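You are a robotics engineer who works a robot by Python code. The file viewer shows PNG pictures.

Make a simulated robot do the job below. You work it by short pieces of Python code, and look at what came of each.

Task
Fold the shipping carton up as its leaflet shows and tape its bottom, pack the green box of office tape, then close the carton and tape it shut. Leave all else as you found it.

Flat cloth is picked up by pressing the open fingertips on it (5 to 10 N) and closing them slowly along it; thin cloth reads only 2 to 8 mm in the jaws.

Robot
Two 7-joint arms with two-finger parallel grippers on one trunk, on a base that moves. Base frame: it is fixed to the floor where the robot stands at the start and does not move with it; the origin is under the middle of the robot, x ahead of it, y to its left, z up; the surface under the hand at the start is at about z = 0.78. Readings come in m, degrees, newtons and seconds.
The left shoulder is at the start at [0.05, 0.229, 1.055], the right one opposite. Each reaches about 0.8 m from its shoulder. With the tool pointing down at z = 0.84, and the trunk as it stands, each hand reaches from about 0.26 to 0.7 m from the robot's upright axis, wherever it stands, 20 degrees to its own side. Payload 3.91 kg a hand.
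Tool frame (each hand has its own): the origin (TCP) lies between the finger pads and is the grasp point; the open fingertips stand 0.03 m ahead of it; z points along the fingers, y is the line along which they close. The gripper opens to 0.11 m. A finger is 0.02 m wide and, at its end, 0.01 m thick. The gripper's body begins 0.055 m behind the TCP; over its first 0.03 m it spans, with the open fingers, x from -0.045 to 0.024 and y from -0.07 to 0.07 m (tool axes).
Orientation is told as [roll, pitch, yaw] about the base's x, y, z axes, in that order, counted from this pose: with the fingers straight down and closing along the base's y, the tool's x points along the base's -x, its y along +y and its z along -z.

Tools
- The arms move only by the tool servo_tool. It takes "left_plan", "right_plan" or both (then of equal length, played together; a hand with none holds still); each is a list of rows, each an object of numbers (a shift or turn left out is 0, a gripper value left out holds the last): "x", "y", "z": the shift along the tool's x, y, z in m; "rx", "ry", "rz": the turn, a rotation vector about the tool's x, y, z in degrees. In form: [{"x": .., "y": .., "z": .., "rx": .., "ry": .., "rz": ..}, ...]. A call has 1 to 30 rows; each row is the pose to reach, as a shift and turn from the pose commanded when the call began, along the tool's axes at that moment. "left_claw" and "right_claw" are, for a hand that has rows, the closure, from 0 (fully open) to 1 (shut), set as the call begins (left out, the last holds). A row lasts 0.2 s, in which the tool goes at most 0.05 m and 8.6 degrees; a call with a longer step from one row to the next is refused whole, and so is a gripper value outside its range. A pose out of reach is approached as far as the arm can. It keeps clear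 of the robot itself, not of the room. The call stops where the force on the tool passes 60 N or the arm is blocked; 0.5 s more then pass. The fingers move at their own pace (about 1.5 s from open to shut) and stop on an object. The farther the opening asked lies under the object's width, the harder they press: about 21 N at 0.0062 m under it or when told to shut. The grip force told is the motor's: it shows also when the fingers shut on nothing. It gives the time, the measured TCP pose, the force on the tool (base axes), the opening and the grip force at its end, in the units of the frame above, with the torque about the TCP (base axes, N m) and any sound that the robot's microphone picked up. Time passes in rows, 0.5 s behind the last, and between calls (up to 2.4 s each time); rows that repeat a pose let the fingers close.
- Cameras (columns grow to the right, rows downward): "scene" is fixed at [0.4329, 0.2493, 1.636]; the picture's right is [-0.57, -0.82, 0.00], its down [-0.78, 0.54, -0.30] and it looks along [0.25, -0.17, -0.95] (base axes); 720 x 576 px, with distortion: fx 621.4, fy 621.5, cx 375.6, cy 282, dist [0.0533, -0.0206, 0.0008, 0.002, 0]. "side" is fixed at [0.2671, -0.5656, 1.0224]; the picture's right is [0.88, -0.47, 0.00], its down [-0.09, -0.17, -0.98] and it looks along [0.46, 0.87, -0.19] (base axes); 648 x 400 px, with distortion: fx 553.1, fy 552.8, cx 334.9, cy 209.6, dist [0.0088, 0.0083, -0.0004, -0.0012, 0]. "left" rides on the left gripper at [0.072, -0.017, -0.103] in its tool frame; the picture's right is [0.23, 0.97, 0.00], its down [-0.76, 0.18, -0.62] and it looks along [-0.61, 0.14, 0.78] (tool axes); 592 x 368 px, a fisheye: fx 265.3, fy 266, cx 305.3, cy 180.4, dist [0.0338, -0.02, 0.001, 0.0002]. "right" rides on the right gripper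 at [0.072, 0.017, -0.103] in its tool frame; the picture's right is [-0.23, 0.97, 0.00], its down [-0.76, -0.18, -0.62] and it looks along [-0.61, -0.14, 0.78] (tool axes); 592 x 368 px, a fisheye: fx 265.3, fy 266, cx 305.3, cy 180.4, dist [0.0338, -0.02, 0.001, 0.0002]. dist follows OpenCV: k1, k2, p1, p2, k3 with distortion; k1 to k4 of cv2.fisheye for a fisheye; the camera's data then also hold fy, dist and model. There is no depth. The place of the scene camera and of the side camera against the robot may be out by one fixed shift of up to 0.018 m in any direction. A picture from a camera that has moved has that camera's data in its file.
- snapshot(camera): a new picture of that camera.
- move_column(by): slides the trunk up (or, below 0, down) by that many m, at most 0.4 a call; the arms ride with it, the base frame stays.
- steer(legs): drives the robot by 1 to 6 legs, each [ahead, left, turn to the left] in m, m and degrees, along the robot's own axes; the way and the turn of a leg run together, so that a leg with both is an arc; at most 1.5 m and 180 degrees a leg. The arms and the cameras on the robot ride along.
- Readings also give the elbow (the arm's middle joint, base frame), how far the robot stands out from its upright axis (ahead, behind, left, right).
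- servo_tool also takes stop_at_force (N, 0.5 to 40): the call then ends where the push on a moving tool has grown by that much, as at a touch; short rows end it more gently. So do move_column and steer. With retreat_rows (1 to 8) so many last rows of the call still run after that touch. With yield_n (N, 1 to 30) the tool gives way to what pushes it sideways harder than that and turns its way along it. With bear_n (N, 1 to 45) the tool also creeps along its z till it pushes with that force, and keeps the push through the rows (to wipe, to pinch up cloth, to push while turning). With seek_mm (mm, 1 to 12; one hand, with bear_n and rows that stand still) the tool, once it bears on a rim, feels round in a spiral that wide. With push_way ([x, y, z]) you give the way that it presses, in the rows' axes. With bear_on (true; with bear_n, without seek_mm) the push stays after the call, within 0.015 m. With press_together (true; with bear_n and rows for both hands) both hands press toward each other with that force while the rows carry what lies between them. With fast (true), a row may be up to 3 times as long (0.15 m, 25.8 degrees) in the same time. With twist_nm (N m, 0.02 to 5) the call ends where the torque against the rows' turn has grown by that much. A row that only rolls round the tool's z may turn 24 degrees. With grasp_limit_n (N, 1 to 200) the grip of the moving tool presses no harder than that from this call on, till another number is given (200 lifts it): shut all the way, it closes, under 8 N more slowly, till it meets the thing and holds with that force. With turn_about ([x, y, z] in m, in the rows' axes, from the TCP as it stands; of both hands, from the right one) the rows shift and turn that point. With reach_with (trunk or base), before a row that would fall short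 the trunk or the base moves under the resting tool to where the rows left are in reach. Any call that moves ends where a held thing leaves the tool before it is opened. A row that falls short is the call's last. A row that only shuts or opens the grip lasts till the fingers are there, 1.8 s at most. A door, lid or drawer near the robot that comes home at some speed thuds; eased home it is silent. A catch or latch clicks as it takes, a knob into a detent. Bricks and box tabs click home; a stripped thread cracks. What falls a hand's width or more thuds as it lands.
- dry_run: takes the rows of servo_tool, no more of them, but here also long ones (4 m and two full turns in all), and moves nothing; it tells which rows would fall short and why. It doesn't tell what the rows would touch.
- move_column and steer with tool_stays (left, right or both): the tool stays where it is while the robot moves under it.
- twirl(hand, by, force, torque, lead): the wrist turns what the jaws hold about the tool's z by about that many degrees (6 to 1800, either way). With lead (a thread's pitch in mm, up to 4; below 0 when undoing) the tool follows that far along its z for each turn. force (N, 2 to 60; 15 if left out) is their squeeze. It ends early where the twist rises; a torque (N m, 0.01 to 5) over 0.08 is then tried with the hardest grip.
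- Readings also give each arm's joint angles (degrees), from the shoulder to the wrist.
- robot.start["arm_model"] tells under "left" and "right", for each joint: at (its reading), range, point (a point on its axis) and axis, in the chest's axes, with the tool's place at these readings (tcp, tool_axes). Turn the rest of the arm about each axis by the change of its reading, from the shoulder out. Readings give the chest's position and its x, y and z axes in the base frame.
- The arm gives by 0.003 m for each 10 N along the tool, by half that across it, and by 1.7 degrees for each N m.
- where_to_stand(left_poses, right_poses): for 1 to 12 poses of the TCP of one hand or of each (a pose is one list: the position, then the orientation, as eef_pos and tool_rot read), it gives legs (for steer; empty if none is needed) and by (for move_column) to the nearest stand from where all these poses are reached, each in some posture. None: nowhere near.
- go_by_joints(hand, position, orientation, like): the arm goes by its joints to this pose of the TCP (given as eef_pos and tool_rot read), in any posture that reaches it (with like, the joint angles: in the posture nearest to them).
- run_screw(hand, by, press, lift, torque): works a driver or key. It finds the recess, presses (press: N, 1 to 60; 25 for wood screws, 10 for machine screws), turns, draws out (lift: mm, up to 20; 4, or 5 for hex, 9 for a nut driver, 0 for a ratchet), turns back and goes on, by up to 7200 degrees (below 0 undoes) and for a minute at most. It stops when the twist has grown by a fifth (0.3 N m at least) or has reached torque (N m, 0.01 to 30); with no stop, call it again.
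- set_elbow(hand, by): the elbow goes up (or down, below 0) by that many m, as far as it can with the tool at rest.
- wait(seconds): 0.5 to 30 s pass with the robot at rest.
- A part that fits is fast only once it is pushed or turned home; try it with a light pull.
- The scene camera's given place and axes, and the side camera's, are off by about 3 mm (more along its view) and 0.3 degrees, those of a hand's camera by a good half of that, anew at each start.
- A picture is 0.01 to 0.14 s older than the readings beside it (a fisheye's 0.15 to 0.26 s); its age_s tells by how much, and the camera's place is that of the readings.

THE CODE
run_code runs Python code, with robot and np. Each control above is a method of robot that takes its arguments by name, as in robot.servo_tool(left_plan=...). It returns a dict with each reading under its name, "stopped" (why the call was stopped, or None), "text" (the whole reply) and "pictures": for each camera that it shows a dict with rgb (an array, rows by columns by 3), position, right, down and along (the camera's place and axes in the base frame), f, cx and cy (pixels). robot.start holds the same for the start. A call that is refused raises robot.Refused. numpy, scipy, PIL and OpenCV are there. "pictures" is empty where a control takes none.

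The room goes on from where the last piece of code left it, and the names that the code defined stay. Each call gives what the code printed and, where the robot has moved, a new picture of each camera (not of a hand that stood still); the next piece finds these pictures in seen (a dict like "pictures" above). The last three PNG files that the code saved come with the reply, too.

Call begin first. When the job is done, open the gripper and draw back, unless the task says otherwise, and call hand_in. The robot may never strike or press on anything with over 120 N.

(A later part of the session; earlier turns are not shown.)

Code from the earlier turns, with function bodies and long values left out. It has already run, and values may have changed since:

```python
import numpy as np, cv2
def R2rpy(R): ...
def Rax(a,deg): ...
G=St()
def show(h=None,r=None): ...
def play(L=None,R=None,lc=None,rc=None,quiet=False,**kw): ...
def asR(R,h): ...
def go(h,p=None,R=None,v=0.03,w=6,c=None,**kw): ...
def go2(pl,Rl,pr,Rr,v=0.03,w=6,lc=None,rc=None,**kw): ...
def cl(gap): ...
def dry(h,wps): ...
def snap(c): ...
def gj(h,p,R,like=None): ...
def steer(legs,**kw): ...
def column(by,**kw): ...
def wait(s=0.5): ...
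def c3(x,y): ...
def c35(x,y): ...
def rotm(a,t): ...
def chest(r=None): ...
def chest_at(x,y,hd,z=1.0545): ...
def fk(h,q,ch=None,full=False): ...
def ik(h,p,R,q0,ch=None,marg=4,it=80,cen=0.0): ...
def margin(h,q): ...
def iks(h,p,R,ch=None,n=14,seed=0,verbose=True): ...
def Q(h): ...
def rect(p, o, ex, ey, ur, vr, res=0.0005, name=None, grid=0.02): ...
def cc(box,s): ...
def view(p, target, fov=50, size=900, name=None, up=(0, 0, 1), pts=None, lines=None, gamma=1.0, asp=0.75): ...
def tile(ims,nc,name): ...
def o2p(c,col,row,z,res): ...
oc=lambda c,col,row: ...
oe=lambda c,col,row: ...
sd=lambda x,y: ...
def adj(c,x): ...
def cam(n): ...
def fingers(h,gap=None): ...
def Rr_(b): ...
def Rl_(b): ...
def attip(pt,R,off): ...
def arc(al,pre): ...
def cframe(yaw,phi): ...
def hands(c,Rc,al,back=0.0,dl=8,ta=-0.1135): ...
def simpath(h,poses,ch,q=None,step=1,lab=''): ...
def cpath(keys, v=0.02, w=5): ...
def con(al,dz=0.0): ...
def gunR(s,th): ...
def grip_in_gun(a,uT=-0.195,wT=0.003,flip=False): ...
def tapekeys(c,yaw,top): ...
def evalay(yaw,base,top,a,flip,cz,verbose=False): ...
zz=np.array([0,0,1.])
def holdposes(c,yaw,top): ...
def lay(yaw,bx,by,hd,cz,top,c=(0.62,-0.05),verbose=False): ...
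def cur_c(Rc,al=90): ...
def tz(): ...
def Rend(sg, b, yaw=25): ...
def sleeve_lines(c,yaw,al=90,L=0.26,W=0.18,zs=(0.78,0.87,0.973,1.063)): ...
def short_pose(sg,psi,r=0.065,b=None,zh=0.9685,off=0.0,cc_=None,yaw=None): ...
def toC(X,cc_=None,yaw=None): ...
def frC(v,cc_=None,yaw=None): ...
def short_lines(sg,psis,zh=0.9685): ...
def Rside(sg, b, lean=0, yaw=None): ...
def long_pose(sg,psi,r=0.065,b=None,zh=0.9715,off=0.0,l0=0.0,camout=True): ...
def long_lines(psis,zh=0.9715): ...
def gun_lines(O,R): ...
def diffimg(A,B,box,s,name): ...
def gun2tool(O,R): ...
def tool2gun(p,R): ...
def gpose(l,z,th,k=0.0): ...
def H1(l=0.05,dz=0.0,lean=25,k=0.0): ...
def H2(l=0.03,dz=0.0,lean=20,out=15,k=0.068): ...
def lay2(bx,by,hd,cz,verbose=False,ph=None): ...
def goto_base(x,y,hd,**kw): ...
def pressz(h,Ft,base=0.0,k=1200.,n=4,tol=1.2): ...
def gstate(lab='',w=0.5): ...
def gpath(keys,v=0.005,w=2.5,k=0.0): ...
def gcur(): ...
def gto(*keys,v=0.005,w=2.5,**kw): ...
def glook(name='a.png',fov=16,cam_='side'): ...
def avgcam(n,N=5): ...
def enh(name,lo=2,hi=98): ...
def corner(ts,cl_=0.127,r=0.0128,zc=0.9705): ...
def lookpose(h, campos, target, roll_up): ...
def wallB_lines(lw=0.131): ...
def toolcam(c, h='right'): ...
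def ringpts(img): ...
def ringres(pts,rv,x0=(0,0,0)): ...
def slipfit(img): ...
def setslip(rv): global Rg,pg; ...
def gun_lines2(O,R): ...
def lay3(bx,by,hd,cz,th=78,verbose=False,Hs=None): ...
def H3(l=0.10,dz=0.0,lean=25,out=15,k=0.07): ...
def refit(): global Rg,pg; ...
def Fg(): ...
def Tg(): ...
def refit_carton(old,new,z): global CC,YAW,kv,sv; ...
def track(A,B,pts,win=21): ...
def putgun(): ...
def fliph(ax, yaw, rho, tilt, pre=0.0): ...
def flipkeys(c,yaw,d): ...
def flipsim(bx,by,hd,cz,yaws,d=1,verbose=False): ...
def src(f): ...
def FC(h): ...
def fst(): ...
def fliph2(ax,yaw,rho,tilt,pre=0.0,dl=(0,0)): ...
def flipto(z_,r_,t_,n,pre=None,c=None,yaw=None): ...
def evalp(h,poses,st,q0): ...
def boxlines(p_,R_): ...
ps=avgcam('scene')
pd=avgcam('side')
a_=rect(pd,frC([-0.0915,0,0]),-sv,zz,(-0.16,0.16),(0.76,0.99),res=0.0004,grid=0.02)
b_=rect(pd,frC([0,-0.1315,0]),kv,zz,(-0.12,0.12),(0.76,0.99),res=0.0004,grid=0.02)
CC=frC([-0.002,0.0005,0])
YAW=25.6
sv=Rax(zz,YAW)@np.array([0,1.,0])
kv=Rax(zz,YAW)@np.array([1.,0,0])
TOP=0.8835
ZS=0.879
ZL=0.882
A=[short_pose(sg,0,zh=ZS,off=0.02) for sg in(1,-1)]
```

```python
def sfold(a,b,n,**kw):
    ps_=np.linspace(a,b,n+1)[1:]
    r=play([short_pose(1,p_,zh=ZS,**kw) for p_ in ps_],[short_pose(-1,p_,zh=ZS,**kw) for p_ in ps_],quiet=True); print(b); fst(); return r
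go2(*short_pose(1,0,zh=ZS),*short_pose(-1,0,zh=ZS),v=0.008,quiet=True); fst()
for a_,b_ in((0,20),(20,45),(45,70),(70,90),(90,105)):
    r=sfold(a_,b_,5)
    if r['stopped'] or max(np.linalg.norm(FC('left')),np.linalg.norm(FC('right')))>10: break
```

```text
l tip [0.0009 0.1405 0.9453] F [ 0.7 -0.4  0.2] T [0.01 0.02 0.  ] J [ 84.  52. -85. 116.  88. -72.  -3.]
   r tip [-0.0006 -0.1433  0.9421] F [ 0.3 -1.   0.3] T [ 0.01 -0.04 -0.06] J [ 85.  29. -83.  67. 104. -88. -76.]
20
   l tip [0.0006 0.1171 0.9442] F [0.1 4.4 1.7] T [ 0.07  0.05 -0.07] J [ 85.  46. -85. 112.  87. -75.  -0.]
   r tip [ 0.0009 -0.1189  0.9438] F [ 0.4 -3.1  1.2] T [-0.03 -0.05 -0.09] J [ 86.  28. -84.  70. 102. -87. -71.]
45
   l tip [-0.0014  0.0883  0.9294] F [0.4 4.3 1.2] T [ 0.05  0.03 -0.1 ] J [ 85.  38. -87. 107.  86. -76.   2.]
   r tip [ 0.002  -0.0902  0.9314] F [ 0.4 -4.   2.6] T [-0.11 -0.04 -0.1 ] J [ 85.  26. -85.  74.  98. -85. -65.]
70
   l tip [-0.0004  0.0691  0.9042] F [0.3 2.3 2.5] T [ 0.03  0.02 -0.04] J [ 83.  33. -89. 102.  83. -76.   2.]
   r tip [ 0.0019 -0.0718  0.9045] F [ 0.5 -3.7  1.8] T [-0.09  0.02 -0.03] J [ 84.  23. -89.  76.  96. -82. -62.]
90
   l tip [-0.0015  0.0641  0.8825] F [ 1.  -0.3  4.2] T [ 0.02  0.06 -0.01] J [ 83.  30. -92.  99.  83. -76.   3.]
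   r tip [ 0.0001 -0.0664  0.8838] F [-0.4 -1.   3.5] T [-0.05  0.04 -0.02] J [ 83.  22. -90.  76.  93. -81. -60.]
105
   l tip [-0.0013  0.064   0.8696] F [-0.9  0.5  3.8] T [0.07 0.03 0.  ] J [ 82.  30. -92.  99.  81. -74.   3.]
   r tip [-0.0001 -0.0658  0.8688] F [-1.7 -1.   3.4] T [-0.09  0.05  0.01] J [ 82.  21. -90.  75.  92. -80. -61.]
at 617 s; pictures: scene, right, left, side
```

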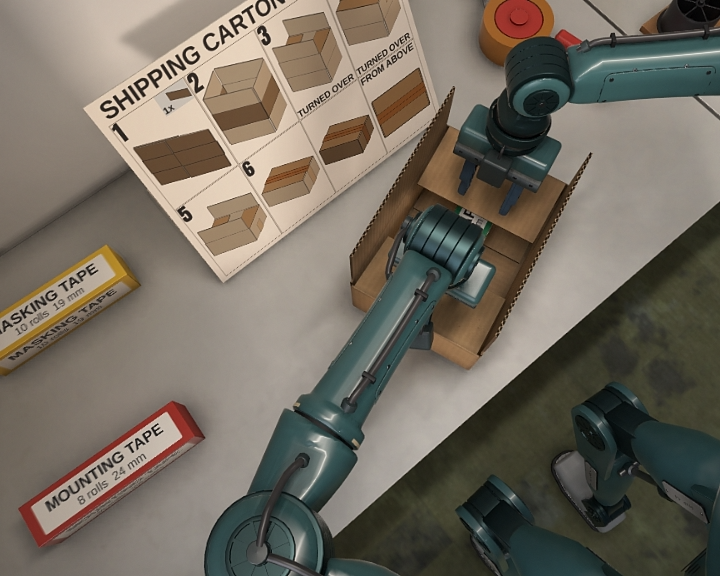

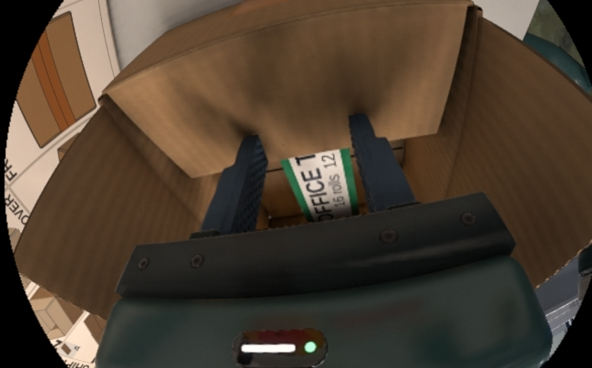

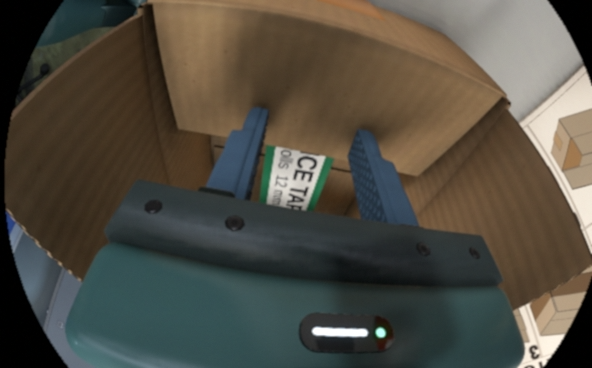

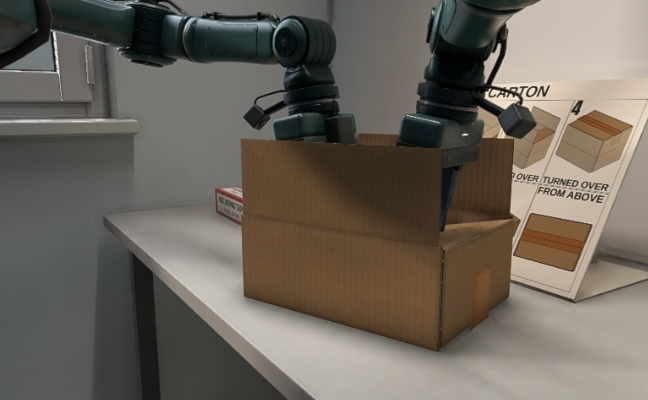

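```python
PS={1:105.,-1:105.}
for i in range(9):
    mv=False
    for h,sg in(('left',1),('right',-1)):
        if FC(h)[2]<5.3: PS[sg]+=2; mv=True
    if not mv: break
    play([short_pose(1,PS[1],zh=ZS)],[short_pose(-1,PS[-1],zh=ZS)],quiet=True); wait(0.5); print(PS,FC('left'),FC('right'))
for i in range(3): wait(8); print(FC('left'),FC('right'))
```

```text
{1: 107.0, -1: 107.0} [0.6 0.4 3.5] [-0.9 -1.   3.3]
{1: 109.0, -1: 109.0} [ 0.3 -1.5  2. ] [ 1.2 -0.9  2.8]
{1: 111.0, -1: 111.0} [ 0.4 -2.9  2.4] [0.7 0.9 2.7]
{1: 113.0, -1: 113.0} [-0.5 -3.1  2.1] [1.2 0.7 3.2]
{1: 115.0, -1: 115.0} [ 0.8 -2.7  2.6] [0.5 1.9 1.8]
{1: 117.0, -1: 117.0} [-1.2 -2.5  5.6] [1.1 2.8 5.4]
[-1.5 -2.3  5.6] [2.1 2.7 4.5]
[-0.4 -1.   5.8] [0.4 2.2 4.7]
[-1.5 -1.3  6.5] [1.2 2.9 4.5]
at 647 s; pictures: scene, right, left, side
```

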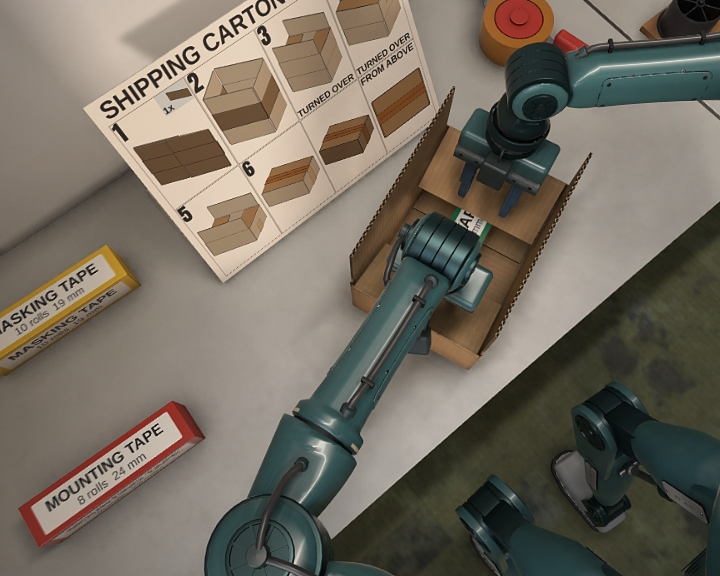

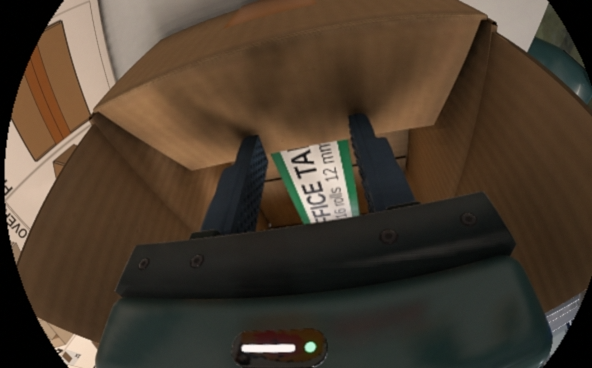

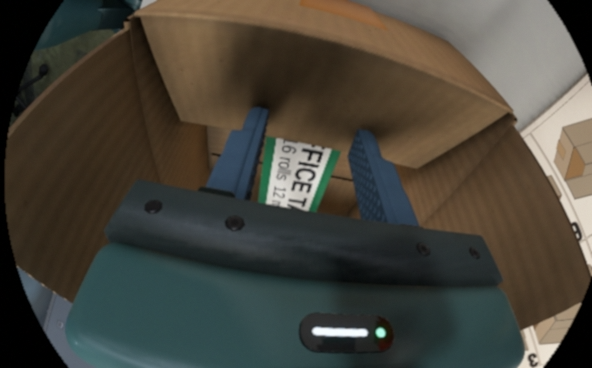

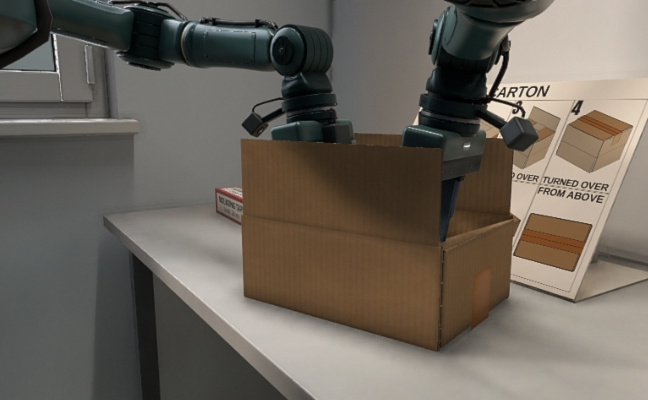

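```python
for a_,b_ in((117,100),(100,92),(92,86),(86,80),(80,74)):
    sfold(a_,b_,3)
A=[short_pose(sg,74,zh=ZS,off=0.01) for sg in(1,-1)]
go2(frC([0,0.10,1.04]),A[0][1],frC([0,-0.10,1.04]),A[1][1],v=0.025,quiet=True)
go2(frC([0.03,0.24,1.08]),Rend(1,25,YAW),frC([-0.03,-0.20,1.08]),Rend(-1,25,YAW),quiet=True)
ps=avgcam('scene'); pd=avgcam('side')
L_=short_lines(1,[70,80,90,100],zh=ZS)+short_lines(-1,[70,80,90,100],zh=ZS)
view(ps,frC([0,0,0.9]),30,1100,'a.png',up=kv,lines=L_)
view(pd,frC([0,-0.1,0.9]),20,1100,'b.png',lines=L_)
```

```text
100
   l tip [-0.0008  0.0641  0.8742] F [0.6 0.1 0.2] T [-0.   -0.01  0.  ] J [ 81.  30. -92.  99.  81. -74.   3.]
   r tip [-0.0011 -0.0645  0.8729] F [-0.4  0.4  0.8] T [-0.02 -0.   -0.04] J [ 82.  22. -90.  75.  92. -80. -61.]
92
   l tip [-0.0011  0.0644  0.8804] F [-0.4  0.3 -0.5] T [-0.06 -0.04  0.  ] J [ 82.  30. -92.  99.  82. -75.   3.]
   r tip [ 0.0018 -0.0638  0.8792] F [-0.8 -0.1  1. ] T [ 0.03 -0.    0.01] J [ 82.  21. -90.  75.  93. -80. -61.]
86
   l tip [-0.0008  0.0636  0.8868] F [0.6 0.9 0.4] T [ 0.04  0.01 -0.01] J [ 83.  30. -91.  99.  82. -76.   3.]
   r tip [-0.0005 -0.0648  0.8852] F [-0.7 -0.   0. ] T [-0.02 -0.01  0.01] J [ 83.  22. -90.  76.  93. -81. -61.]
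80
   l tip [-0.0008  0.0655  0.8938] F [-0.5  0.   0.1] T [0.02 0.   0.02] J [ 83.  31. -91. 100.  83. -76.   3.]
   r tip [ 0.0006 -0.0672  0.8918] F [-0.4 -0.1  0. ] T [-0.01  0.02  0.  ] J [ 83.  22. -89.  75.  94. -81. -61.]
74
   l tip [-0.0003  0.0673  0.8992] F [ 0.1 -0.5  1. ] T [-0.01 -0.    0.04] J [ 83.  32. -90. 101.  83. -76.   3.]
   r tip [-0.0005 -0.0674  0.8979] F [ 0.1  0.2 -0.3] T [-0.01 -0.02  0.04] J [ 83.  23. -88.  76.  94. -82. -61.]
at 656 s; pictures: scene, right, left, side, a.png, b.png
```

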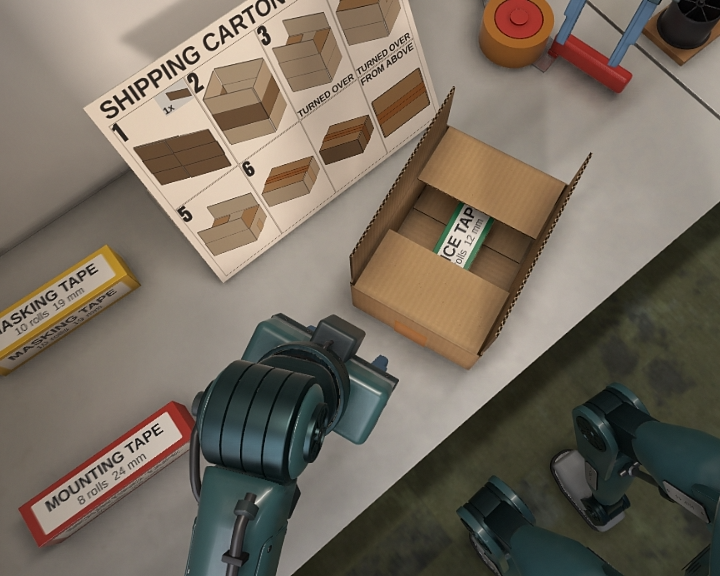

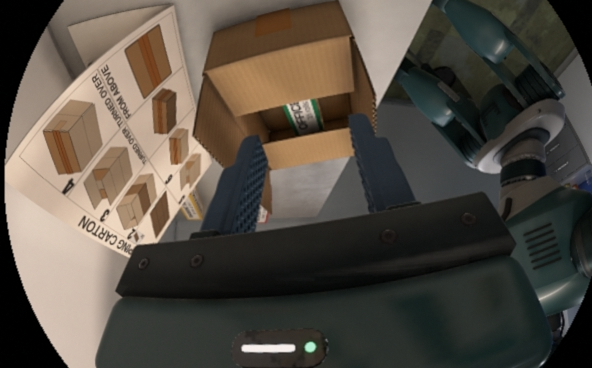

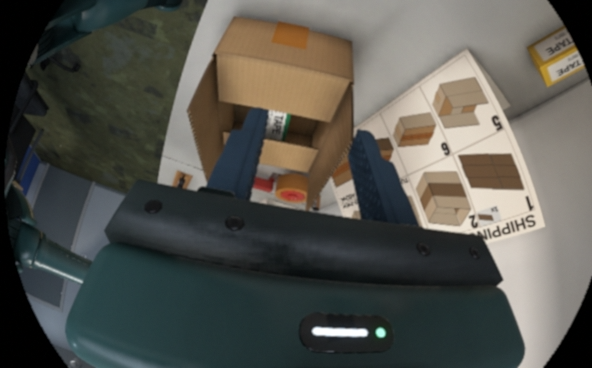

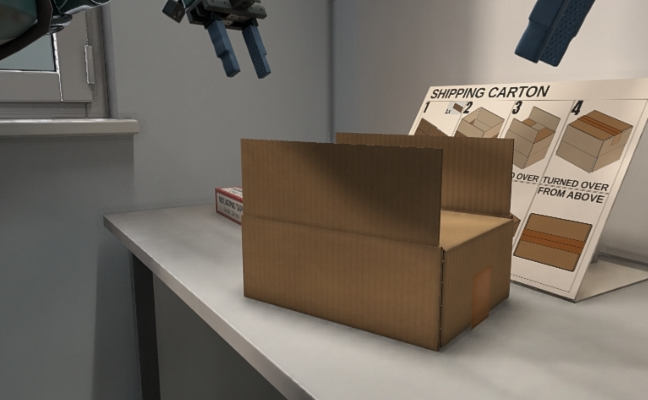

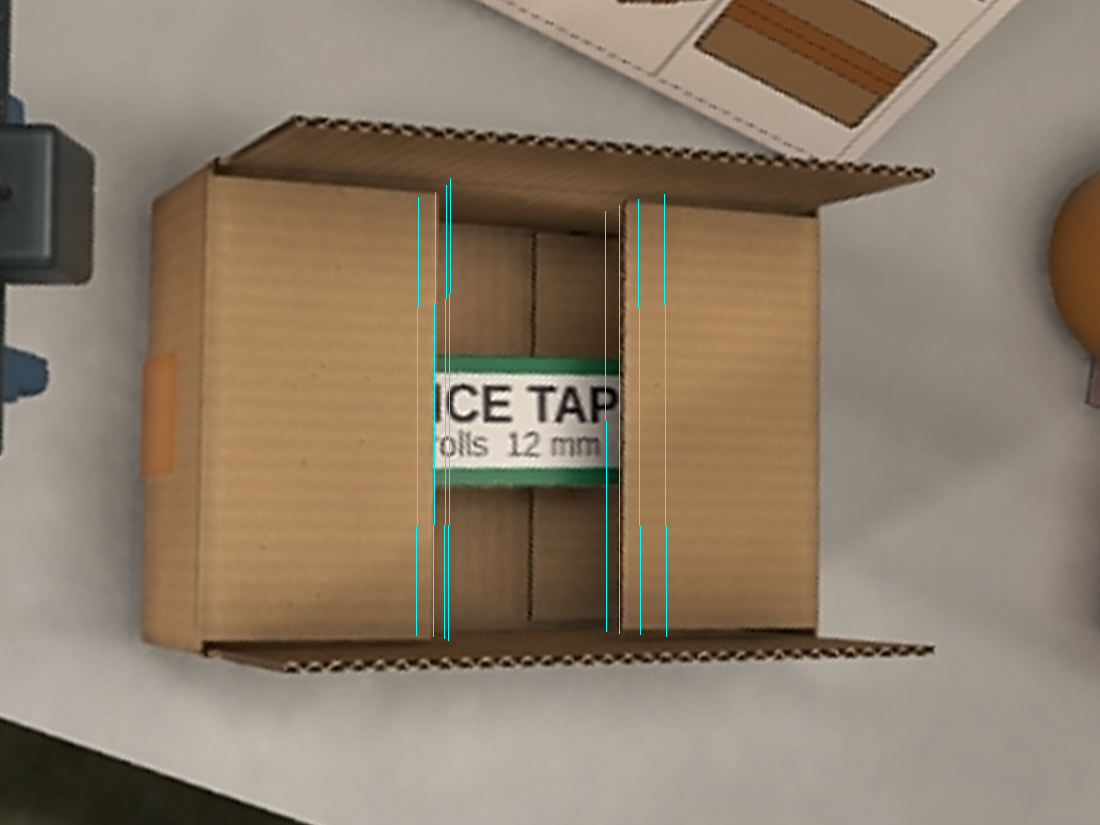

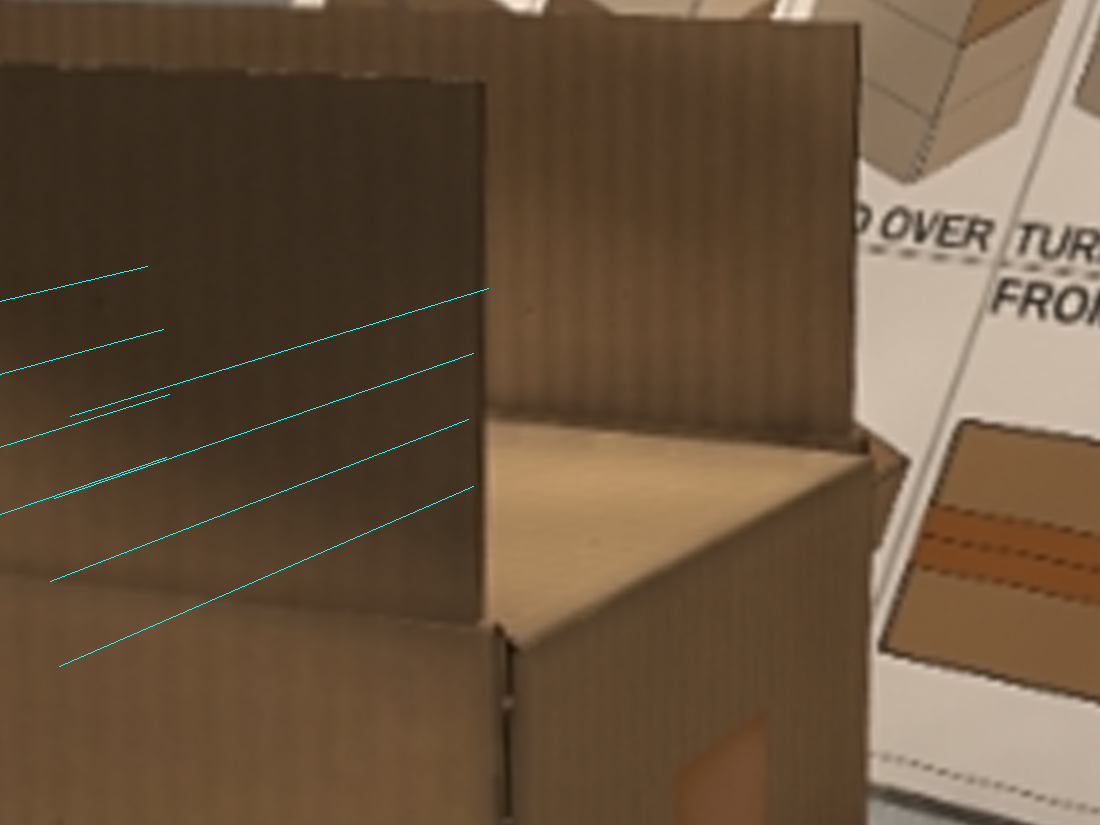

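```python
for st in [(0.19,-0.03,-5,1.12),(0.19,-0.03,-5,1.16),(0.17,-0.03,-5,1.15),(0.17,0.0,-10,1.15),(0.15,0.0,-10,1.15)]:
    o=[]
    for h,sg,q0 in(('left',1,[80,30,-85,80,95,-85,70]),('right',-1,[80,50,-80,110,90,-80,10])):
        m,e_,qs=evalp(h,[long_pose(sg,p_,zh=ZL,off=of) for p_,of in((0,0.02),(45,0),(95,0))],st,q0); o.append((h[0],round(m),qs[0].tolist(),qs[-1].tolist()))
    print(st,o)
B=[long_pose(sg,0,zh=ZL,off=0.02) for sg in(1,-1)]
for p_,R_ in B: print(p_.round(3),R2rpy(R_).round(1))
show()
```

```text
(0.19, -0.03, -5, 1.12) [('l', 15, [91.0, 22.0, -83.0, 68.0, 100.0, -100.0, -102.0], [85.0, 25.0, -89.0, 83.0, 108.0, -89.0, -92.0]), ('r', 15, [99.0, 24.0, -88.0, 129.0, 88.0, -86.0, 75.0], [91.0, 19.0, -97.0, 116.0, 67.0, -75.0, 71.0])]
(0.19, -0.03, -5, 1.16) [('l', 19, [87.0, 22.0, -84.0, 69.0, 97.0, -96.0, -102.0], [80.0, 24.0, -88.0, 81.0, 103.0, -87.0, -93.0]), ('r', 14, [92.0, 24.0, -91.0, 130.0, 80.0, -85.0, 76.0], [84.0, 19.0, -98.0, 115.0, 59.0, -75.0, 70.0])]
(0.17, -0.03, -5, 1.15) [('l', 17, [88.0, 19.0, -84.0, 61.0, 97.0, -98.0, -107.0], [81.0, 22.0, -88.0, 76.0, 104.0, -89.0, -97.0]), ('r', 18, [93.0, 24.0, -91.0, 126.0, 82.0, -85.0, 72.0], [85.0, 19.0, -97.0, 112.0, 62.0, -74.0, 67.0])]
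(0.17, 0.0, -10, 1.15) [('l', 18, [88.0, 24.0, -83.0, 66.0, 98.0, -97.0, -101.0], [81.0, 25.0, -87.0, 79.0, 104.0, -88.0, -92.0]), ('r', 19, [93.0, 25.0, -90.0, 125.0, 82.0, -84.0, 65.0], [84.0, 19.0, -96.0, 110.0, 63.0, -73.0, 61.0])]
(0.15, 0.0, -10, 1.15) [('l', 17, [88.0, 20.0, -83.0, 58.0, 97.0, -98.0, -106.0], [81.0, 23.0, -87.0, 73.0, 104.0, -89.0, -96.0]), ('r', 23, [92.0, 25.0, -90.0, 121.0, 82.0, -84.0, 61.0], [83.0, 18.0, -95.0, 106.0, 64.0, -73.0, 57.0])]
[0.73  0.03  0.976] [   0.   -12.  -154.4]
[ 0.5   -0.08   0.976] [  0.  -12.   25.6]
L p [0.5378, 0.203, 1.0808] rpy [0.3, -25.0, -64.6] F [0.8, -0.4, 0.5] T [0.01, -0.02, 0.0] gap 0.0497 gf 0.0 J [89.8, 68.0, -72.5, 115.7, 104.9, -81.7, -17.3]
R p [0.6736, -0.2186, 1.0783] rpy [0.0, -25.1, 115.6] F [0.6, 0.0, -0.2] T [-0.02, 0.03, 0.0] gap 0.05 gf 0.1 J [93.4, 35.6, -78.9, 65.1, 112.3, -99.3, -79.2]
at 656 s; pictures: none, as the robot has not moved
```

```python
goto_base(0.16,-0.01,-8,tool_stays='both')
B=[long_pose(sg,0,zh=ZL,off=0.02) for sg in(1,-1)]
mL=Rax(zz,-45)@Rend(1,18,YAW); mR=Rax(zz,-45)@Rend(-1,18,YAW)
go2(frC([0.10,0.13,1.05]),mL,frC([-0.10,-0.13,1.05]),mR,lc=cl(0.08),rc=cl(0.08))
go2(B[0][0]+[0,0,0.06],B[0][1],B[1][0]+[0,0,0.06],B[1][1])
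go2(*B[0],*B[1],v=0.015)
print(G.last['left_elbow'],G.last['right_elbow'])
```

```text
None [0.1614, -0.0152, -8.0] [0.1623, -0.014, 1.1639]
L p [0.6474, 0.1342, 1.0509] rpy [0.1, -18.0, -109.3] F [-1.6, -0.4, -0.3] T [-0.01, 0.01, 0.02] gap 0.0799 gf 0.0 J [87.2, 52.6, -73.9, 98.0, 105.1, -93.7, -54.0]
R p [0.5793, -0.1861, 1.052] rpy [0.3, -18.0, 70.8] F [0.1, -0.5, -1.1] T [0.02, -0.02, 0.04] gap 0.0799 gf 0.1 J [94.1, 44.4, -82.4, 108.8, 100.6, -81.5, -13.5]
L p [0.7284, 0.0307, 1.0335] rpy [-0.1, -12.1, -154.4] F [0.2, -0.1, 0.1] T [0.01, 0.0, -0.02] gap 0.0799 gf 0.0 J [89.9, 19.7, -78.3, 59.8, 95.9, -103.4, -104.7]
R p [0.4983, -0.0815, 1.0362] rpy [-0.1, -12.1, 25.5] F [0.2, -0.5, 0.1] T [0.0, -0.01, 0.01] gap 0.0799 gf 0.1 J [100.3, 25.2, -88.1, 123.8, 90.1, -85.1, 65.8]
L p [0.7292, 0.0309, 0.976] rpy [0.0, -12.1, -154.3] F [-0.6, -0.1, -1.1] T [0.01, -0.02, 0.02] gap 0.0799 gf 0.0 J [85.5, 20.4, -81.0, 60.5, 94.3, -97.7, -105.7]
R p [0.4978, -0.0802, 0.9765] rpy [-0.1, -12.1, 25.6] F [-0.1, 0.4, 0.7] T [0.02, 0.01, 0.03] gap 0.0799 gf 0.1 J [95.5, 24.7, -95.1, 124.7, 81.2, -80.1, 67.7]
[0.5498, 0.2544, 1.1433] [0.4493, -0.3961, 1.1878]
at 664 s; pictures: scene, right, left, side
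```

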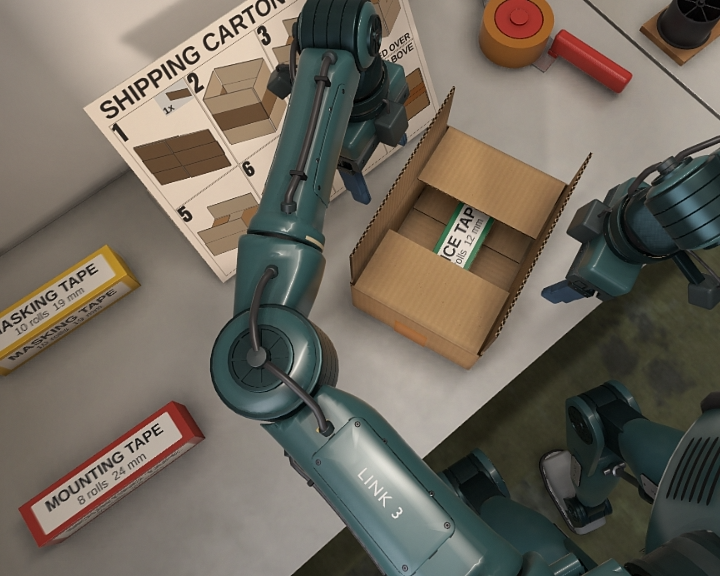

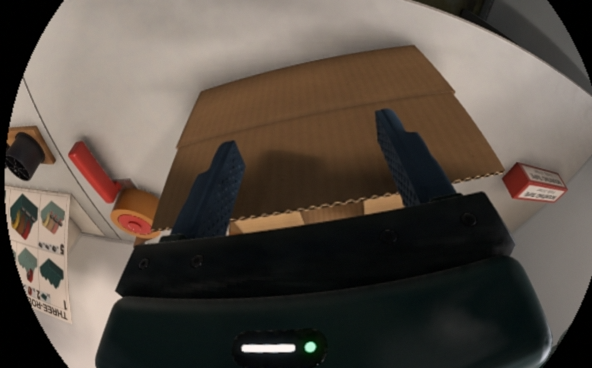

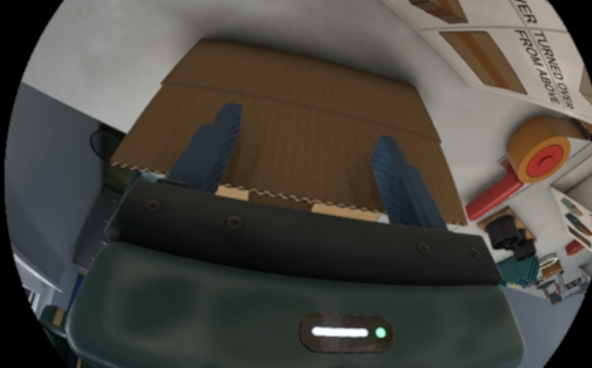

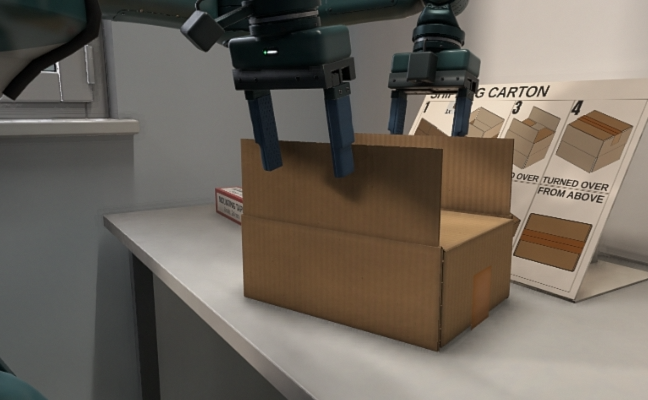

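```python
def lfold(a,b,n,**kw):
    ps_=np.linspace(a,b,n+1)[1:]
    r=play([long_pose(1,p_,zh=ZL,**kw) for p_ in ps_],[long_pose(-1,p_,zh=ZL,**kw) for p_ in ps_],quiet=True); print(b); fst(); return r
go2(*long_pose(1,0,zh=ZL),*long_pose(-1,0,zh=ZL),v=0.008,quiet=True); fst()
for a_,b_ in((0,15),(15,30),(30,50),(50,70),(70,85),(85,91)):
    r=lfold(a_,b_,4)
    if r['stopped'] or max(np.linalg.norm(FC('left')),np.linalg.norm(FC('right')))>12: break
```

```text
l tip [0.1005 0.0008 0.9456] F [ 1.4 -0.9 -0.3] T [-0.01 -0.03 -0.05] J [  85.   22.  -81.   67.   94.  -97. -101.]
   r tip [-0.1022  0.001   0.9479] F [ 0.1  0.  -0.5] T [ 0.04  0.03 -0.01] J [ 95.  23. -95. 120.  82. -80.  65.]
15
   l tip [0.0832 0.0007 0.9458] F [5.1 0.1 1.4] T [ 0.   -0.04 -0.03] J [ 84.  22. -80.  70.  95. -98. -98.]
   r tip [-0.0875  0.0021  0.9478] F [-4.2 -1.2  1.2] T [ 0.01  0.09 -0.04] J [ 95.  22. -95. 118.  80. -79.  64.]
30
   l tip [ 0.0669 -0.0008  0.944 ] F [ 5.9 -0.2  2.8] T [ 0.13 -0.13 -0.06] J [ 84.  23. -81.  73.  97. -96. -96.]
   r tip [-0.0686  0.0015  0.9457] F [-5.3 -0.9  2.5] T [-0.01  0.09 -0.06] J [ 94.  20. -95. 115.  78. -78.  63.]
50
   l tip [ 0.0461 -0.0006  0.9288] F [4.5 1.3 1.8] T [ 0.01 -0.08 -0.05] J [ 81.  23. -80.  75.  98. -95. -94.]
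   r tip [-0.0458  0.0005  0.9305] F [-6.3 -0.9  3. ] T [0.03 0.13 0.06] J [ 92.  19. -96. 112.  74. -76.  62.]
70
   l tip [ 0.0312 -0.0009  0.9076] F [ 3.8 -1.1  2.7] T [ 0.01 -0.06 -0.09] J [ 78.  23. -80.  76.  98. -93. -94.]
   r tip [-0.0321  0.0011  0.9089] F [-1.8  0.7  4.1] T [-0.01 -0.03 -0.08] J [ 90.  18. -99. 110.  69. -72.  62.]
85
   l tip [ 0.0262 -0.0009  0.8951] F [2.2 2.7 6.1] T [ 0.07 -0.07  0.05] J [ 77.  23. -80.  75.  98. -93. -94.]
   r tip [-0.0284 -0.0001  0.8956] F [-3.8 -1.9  5.4] T [0.07 0.05 0.09] J [  88.   18. -100.  109.   66.  -70.   64.]
91
   l tip [ 0.0253 -0.0007  0.8886] F [1.6 1.3 6.6] T [ 0.18 -0.01 -0.03] J [ 76.  22. -80.  74.  98. -92. -95.]
   r tip [-0.0274  0.0003  0.8888] F [-1.7 -1.1  4.4] T [-0.02  0.02 -0.03] J [  88.   18. -101.  110.   64.  -70.   64.]
at 672 s; pictures: scene, right, left, side
```

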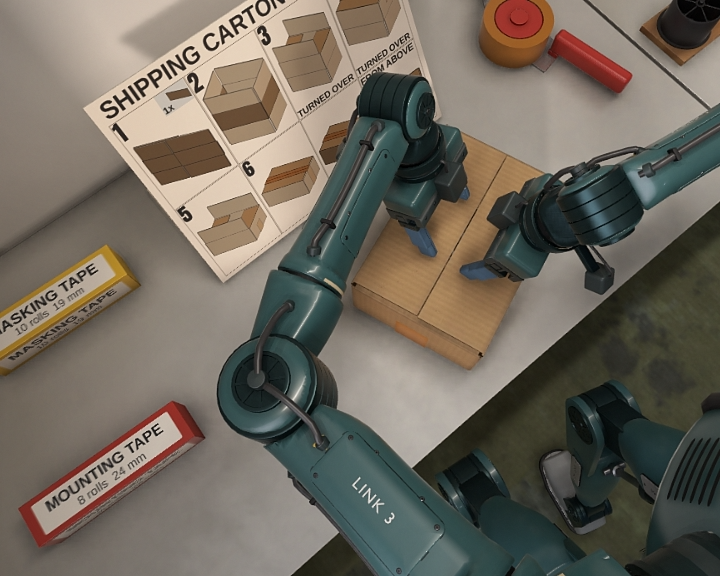

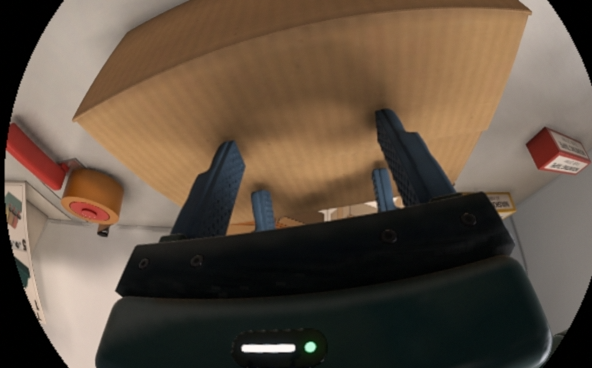

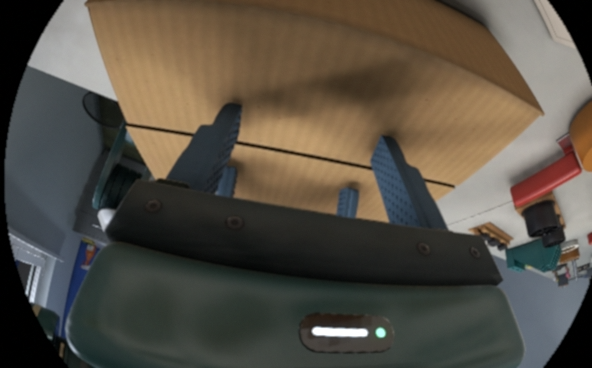

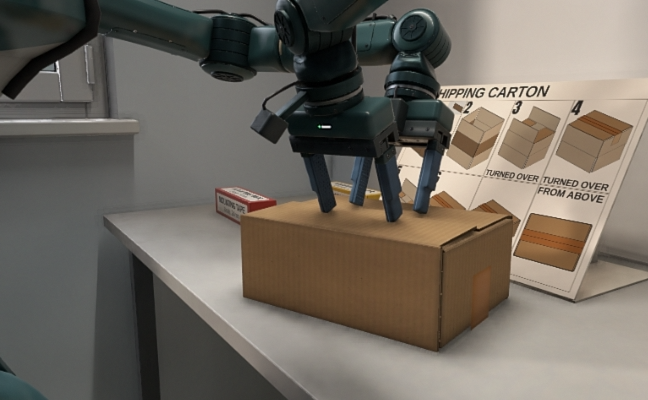

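```python
p_=91
for i in range(4):
    lfold(p_,p_+2,1); p_+=2; wait(0.5)
    if max(FC('left')[2],FC('right')[2])>9: break
PL_=p_
for i in range(2): wait(10); fst()
ps=avgcam('scene',3); rect(ps,frC([0,0,TOP]),-sv,kv,(-0.16,0.16),(-0.12,0.12),res=0.0003,name='a.png',grid=0.02)
pd=avgcam('side',3); view(pd,frC([0,-0.1,0.87]),22,1100,'b.png')
```

```text
93
   l tip [ 0.0253 -0.0007  0.8885] F [1.3 1.4 8.7] T [ 0.19 -0.01 -0.03] J [ 76.  22. -80.  74.  98. -92. -95.]
   r tip [-0.0275  0.0003  0.8893] F [-1.  -1.3  6.5] T [-0.03  0.04 -0.04] J [  87.   18. -101.  109.   64.  -69.   64.]
95
   l tip [ 0.0254 -0.0007  0.8884] F [ 1.4  2.8 12.6] T [ 0.29  0.   -0.05] J [ 76.  22. -80.  74.  98. -92. -95.]
   r tip [-0.0274  0.0004  0.8893] F [-3.6 -2.3  8.9] T [ 0.01  0.09 -0.02] J [  87.   18. -101.  109.   64.  -69.   64.]
   l tip [ 0.0253 -0.0007  0.8884] F [ 2.   1.7 12. ] T [ 0.21 -0.01  0.01] J [ 76.  22. -80.  74.  98. -92. -95.]
   r tip [-0.0274  0.0005  0.8892] F [-3.1 -2.5  7.9] T [0.01 0.06 0.03] J [  87.   18. -101.  109.   64.  -69.   64.]
   l tip [ 0.0254 -0.0007  0.8884] F [ 2.1  2.3 11.8] T [ 0.22 -0.04  0.01] J [ 76.  22. -80.  74.  98. -92. -95.]
   r tip [-0.0274  0.0005  0.8892] F [-3.5 -2.7  8.9] T [-0.01  0.09 -0.01] J [  87.   18. -101.  109.   64.  -69.   64.]
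at 694 s; pictures: scene, side, a.png, b.png
```

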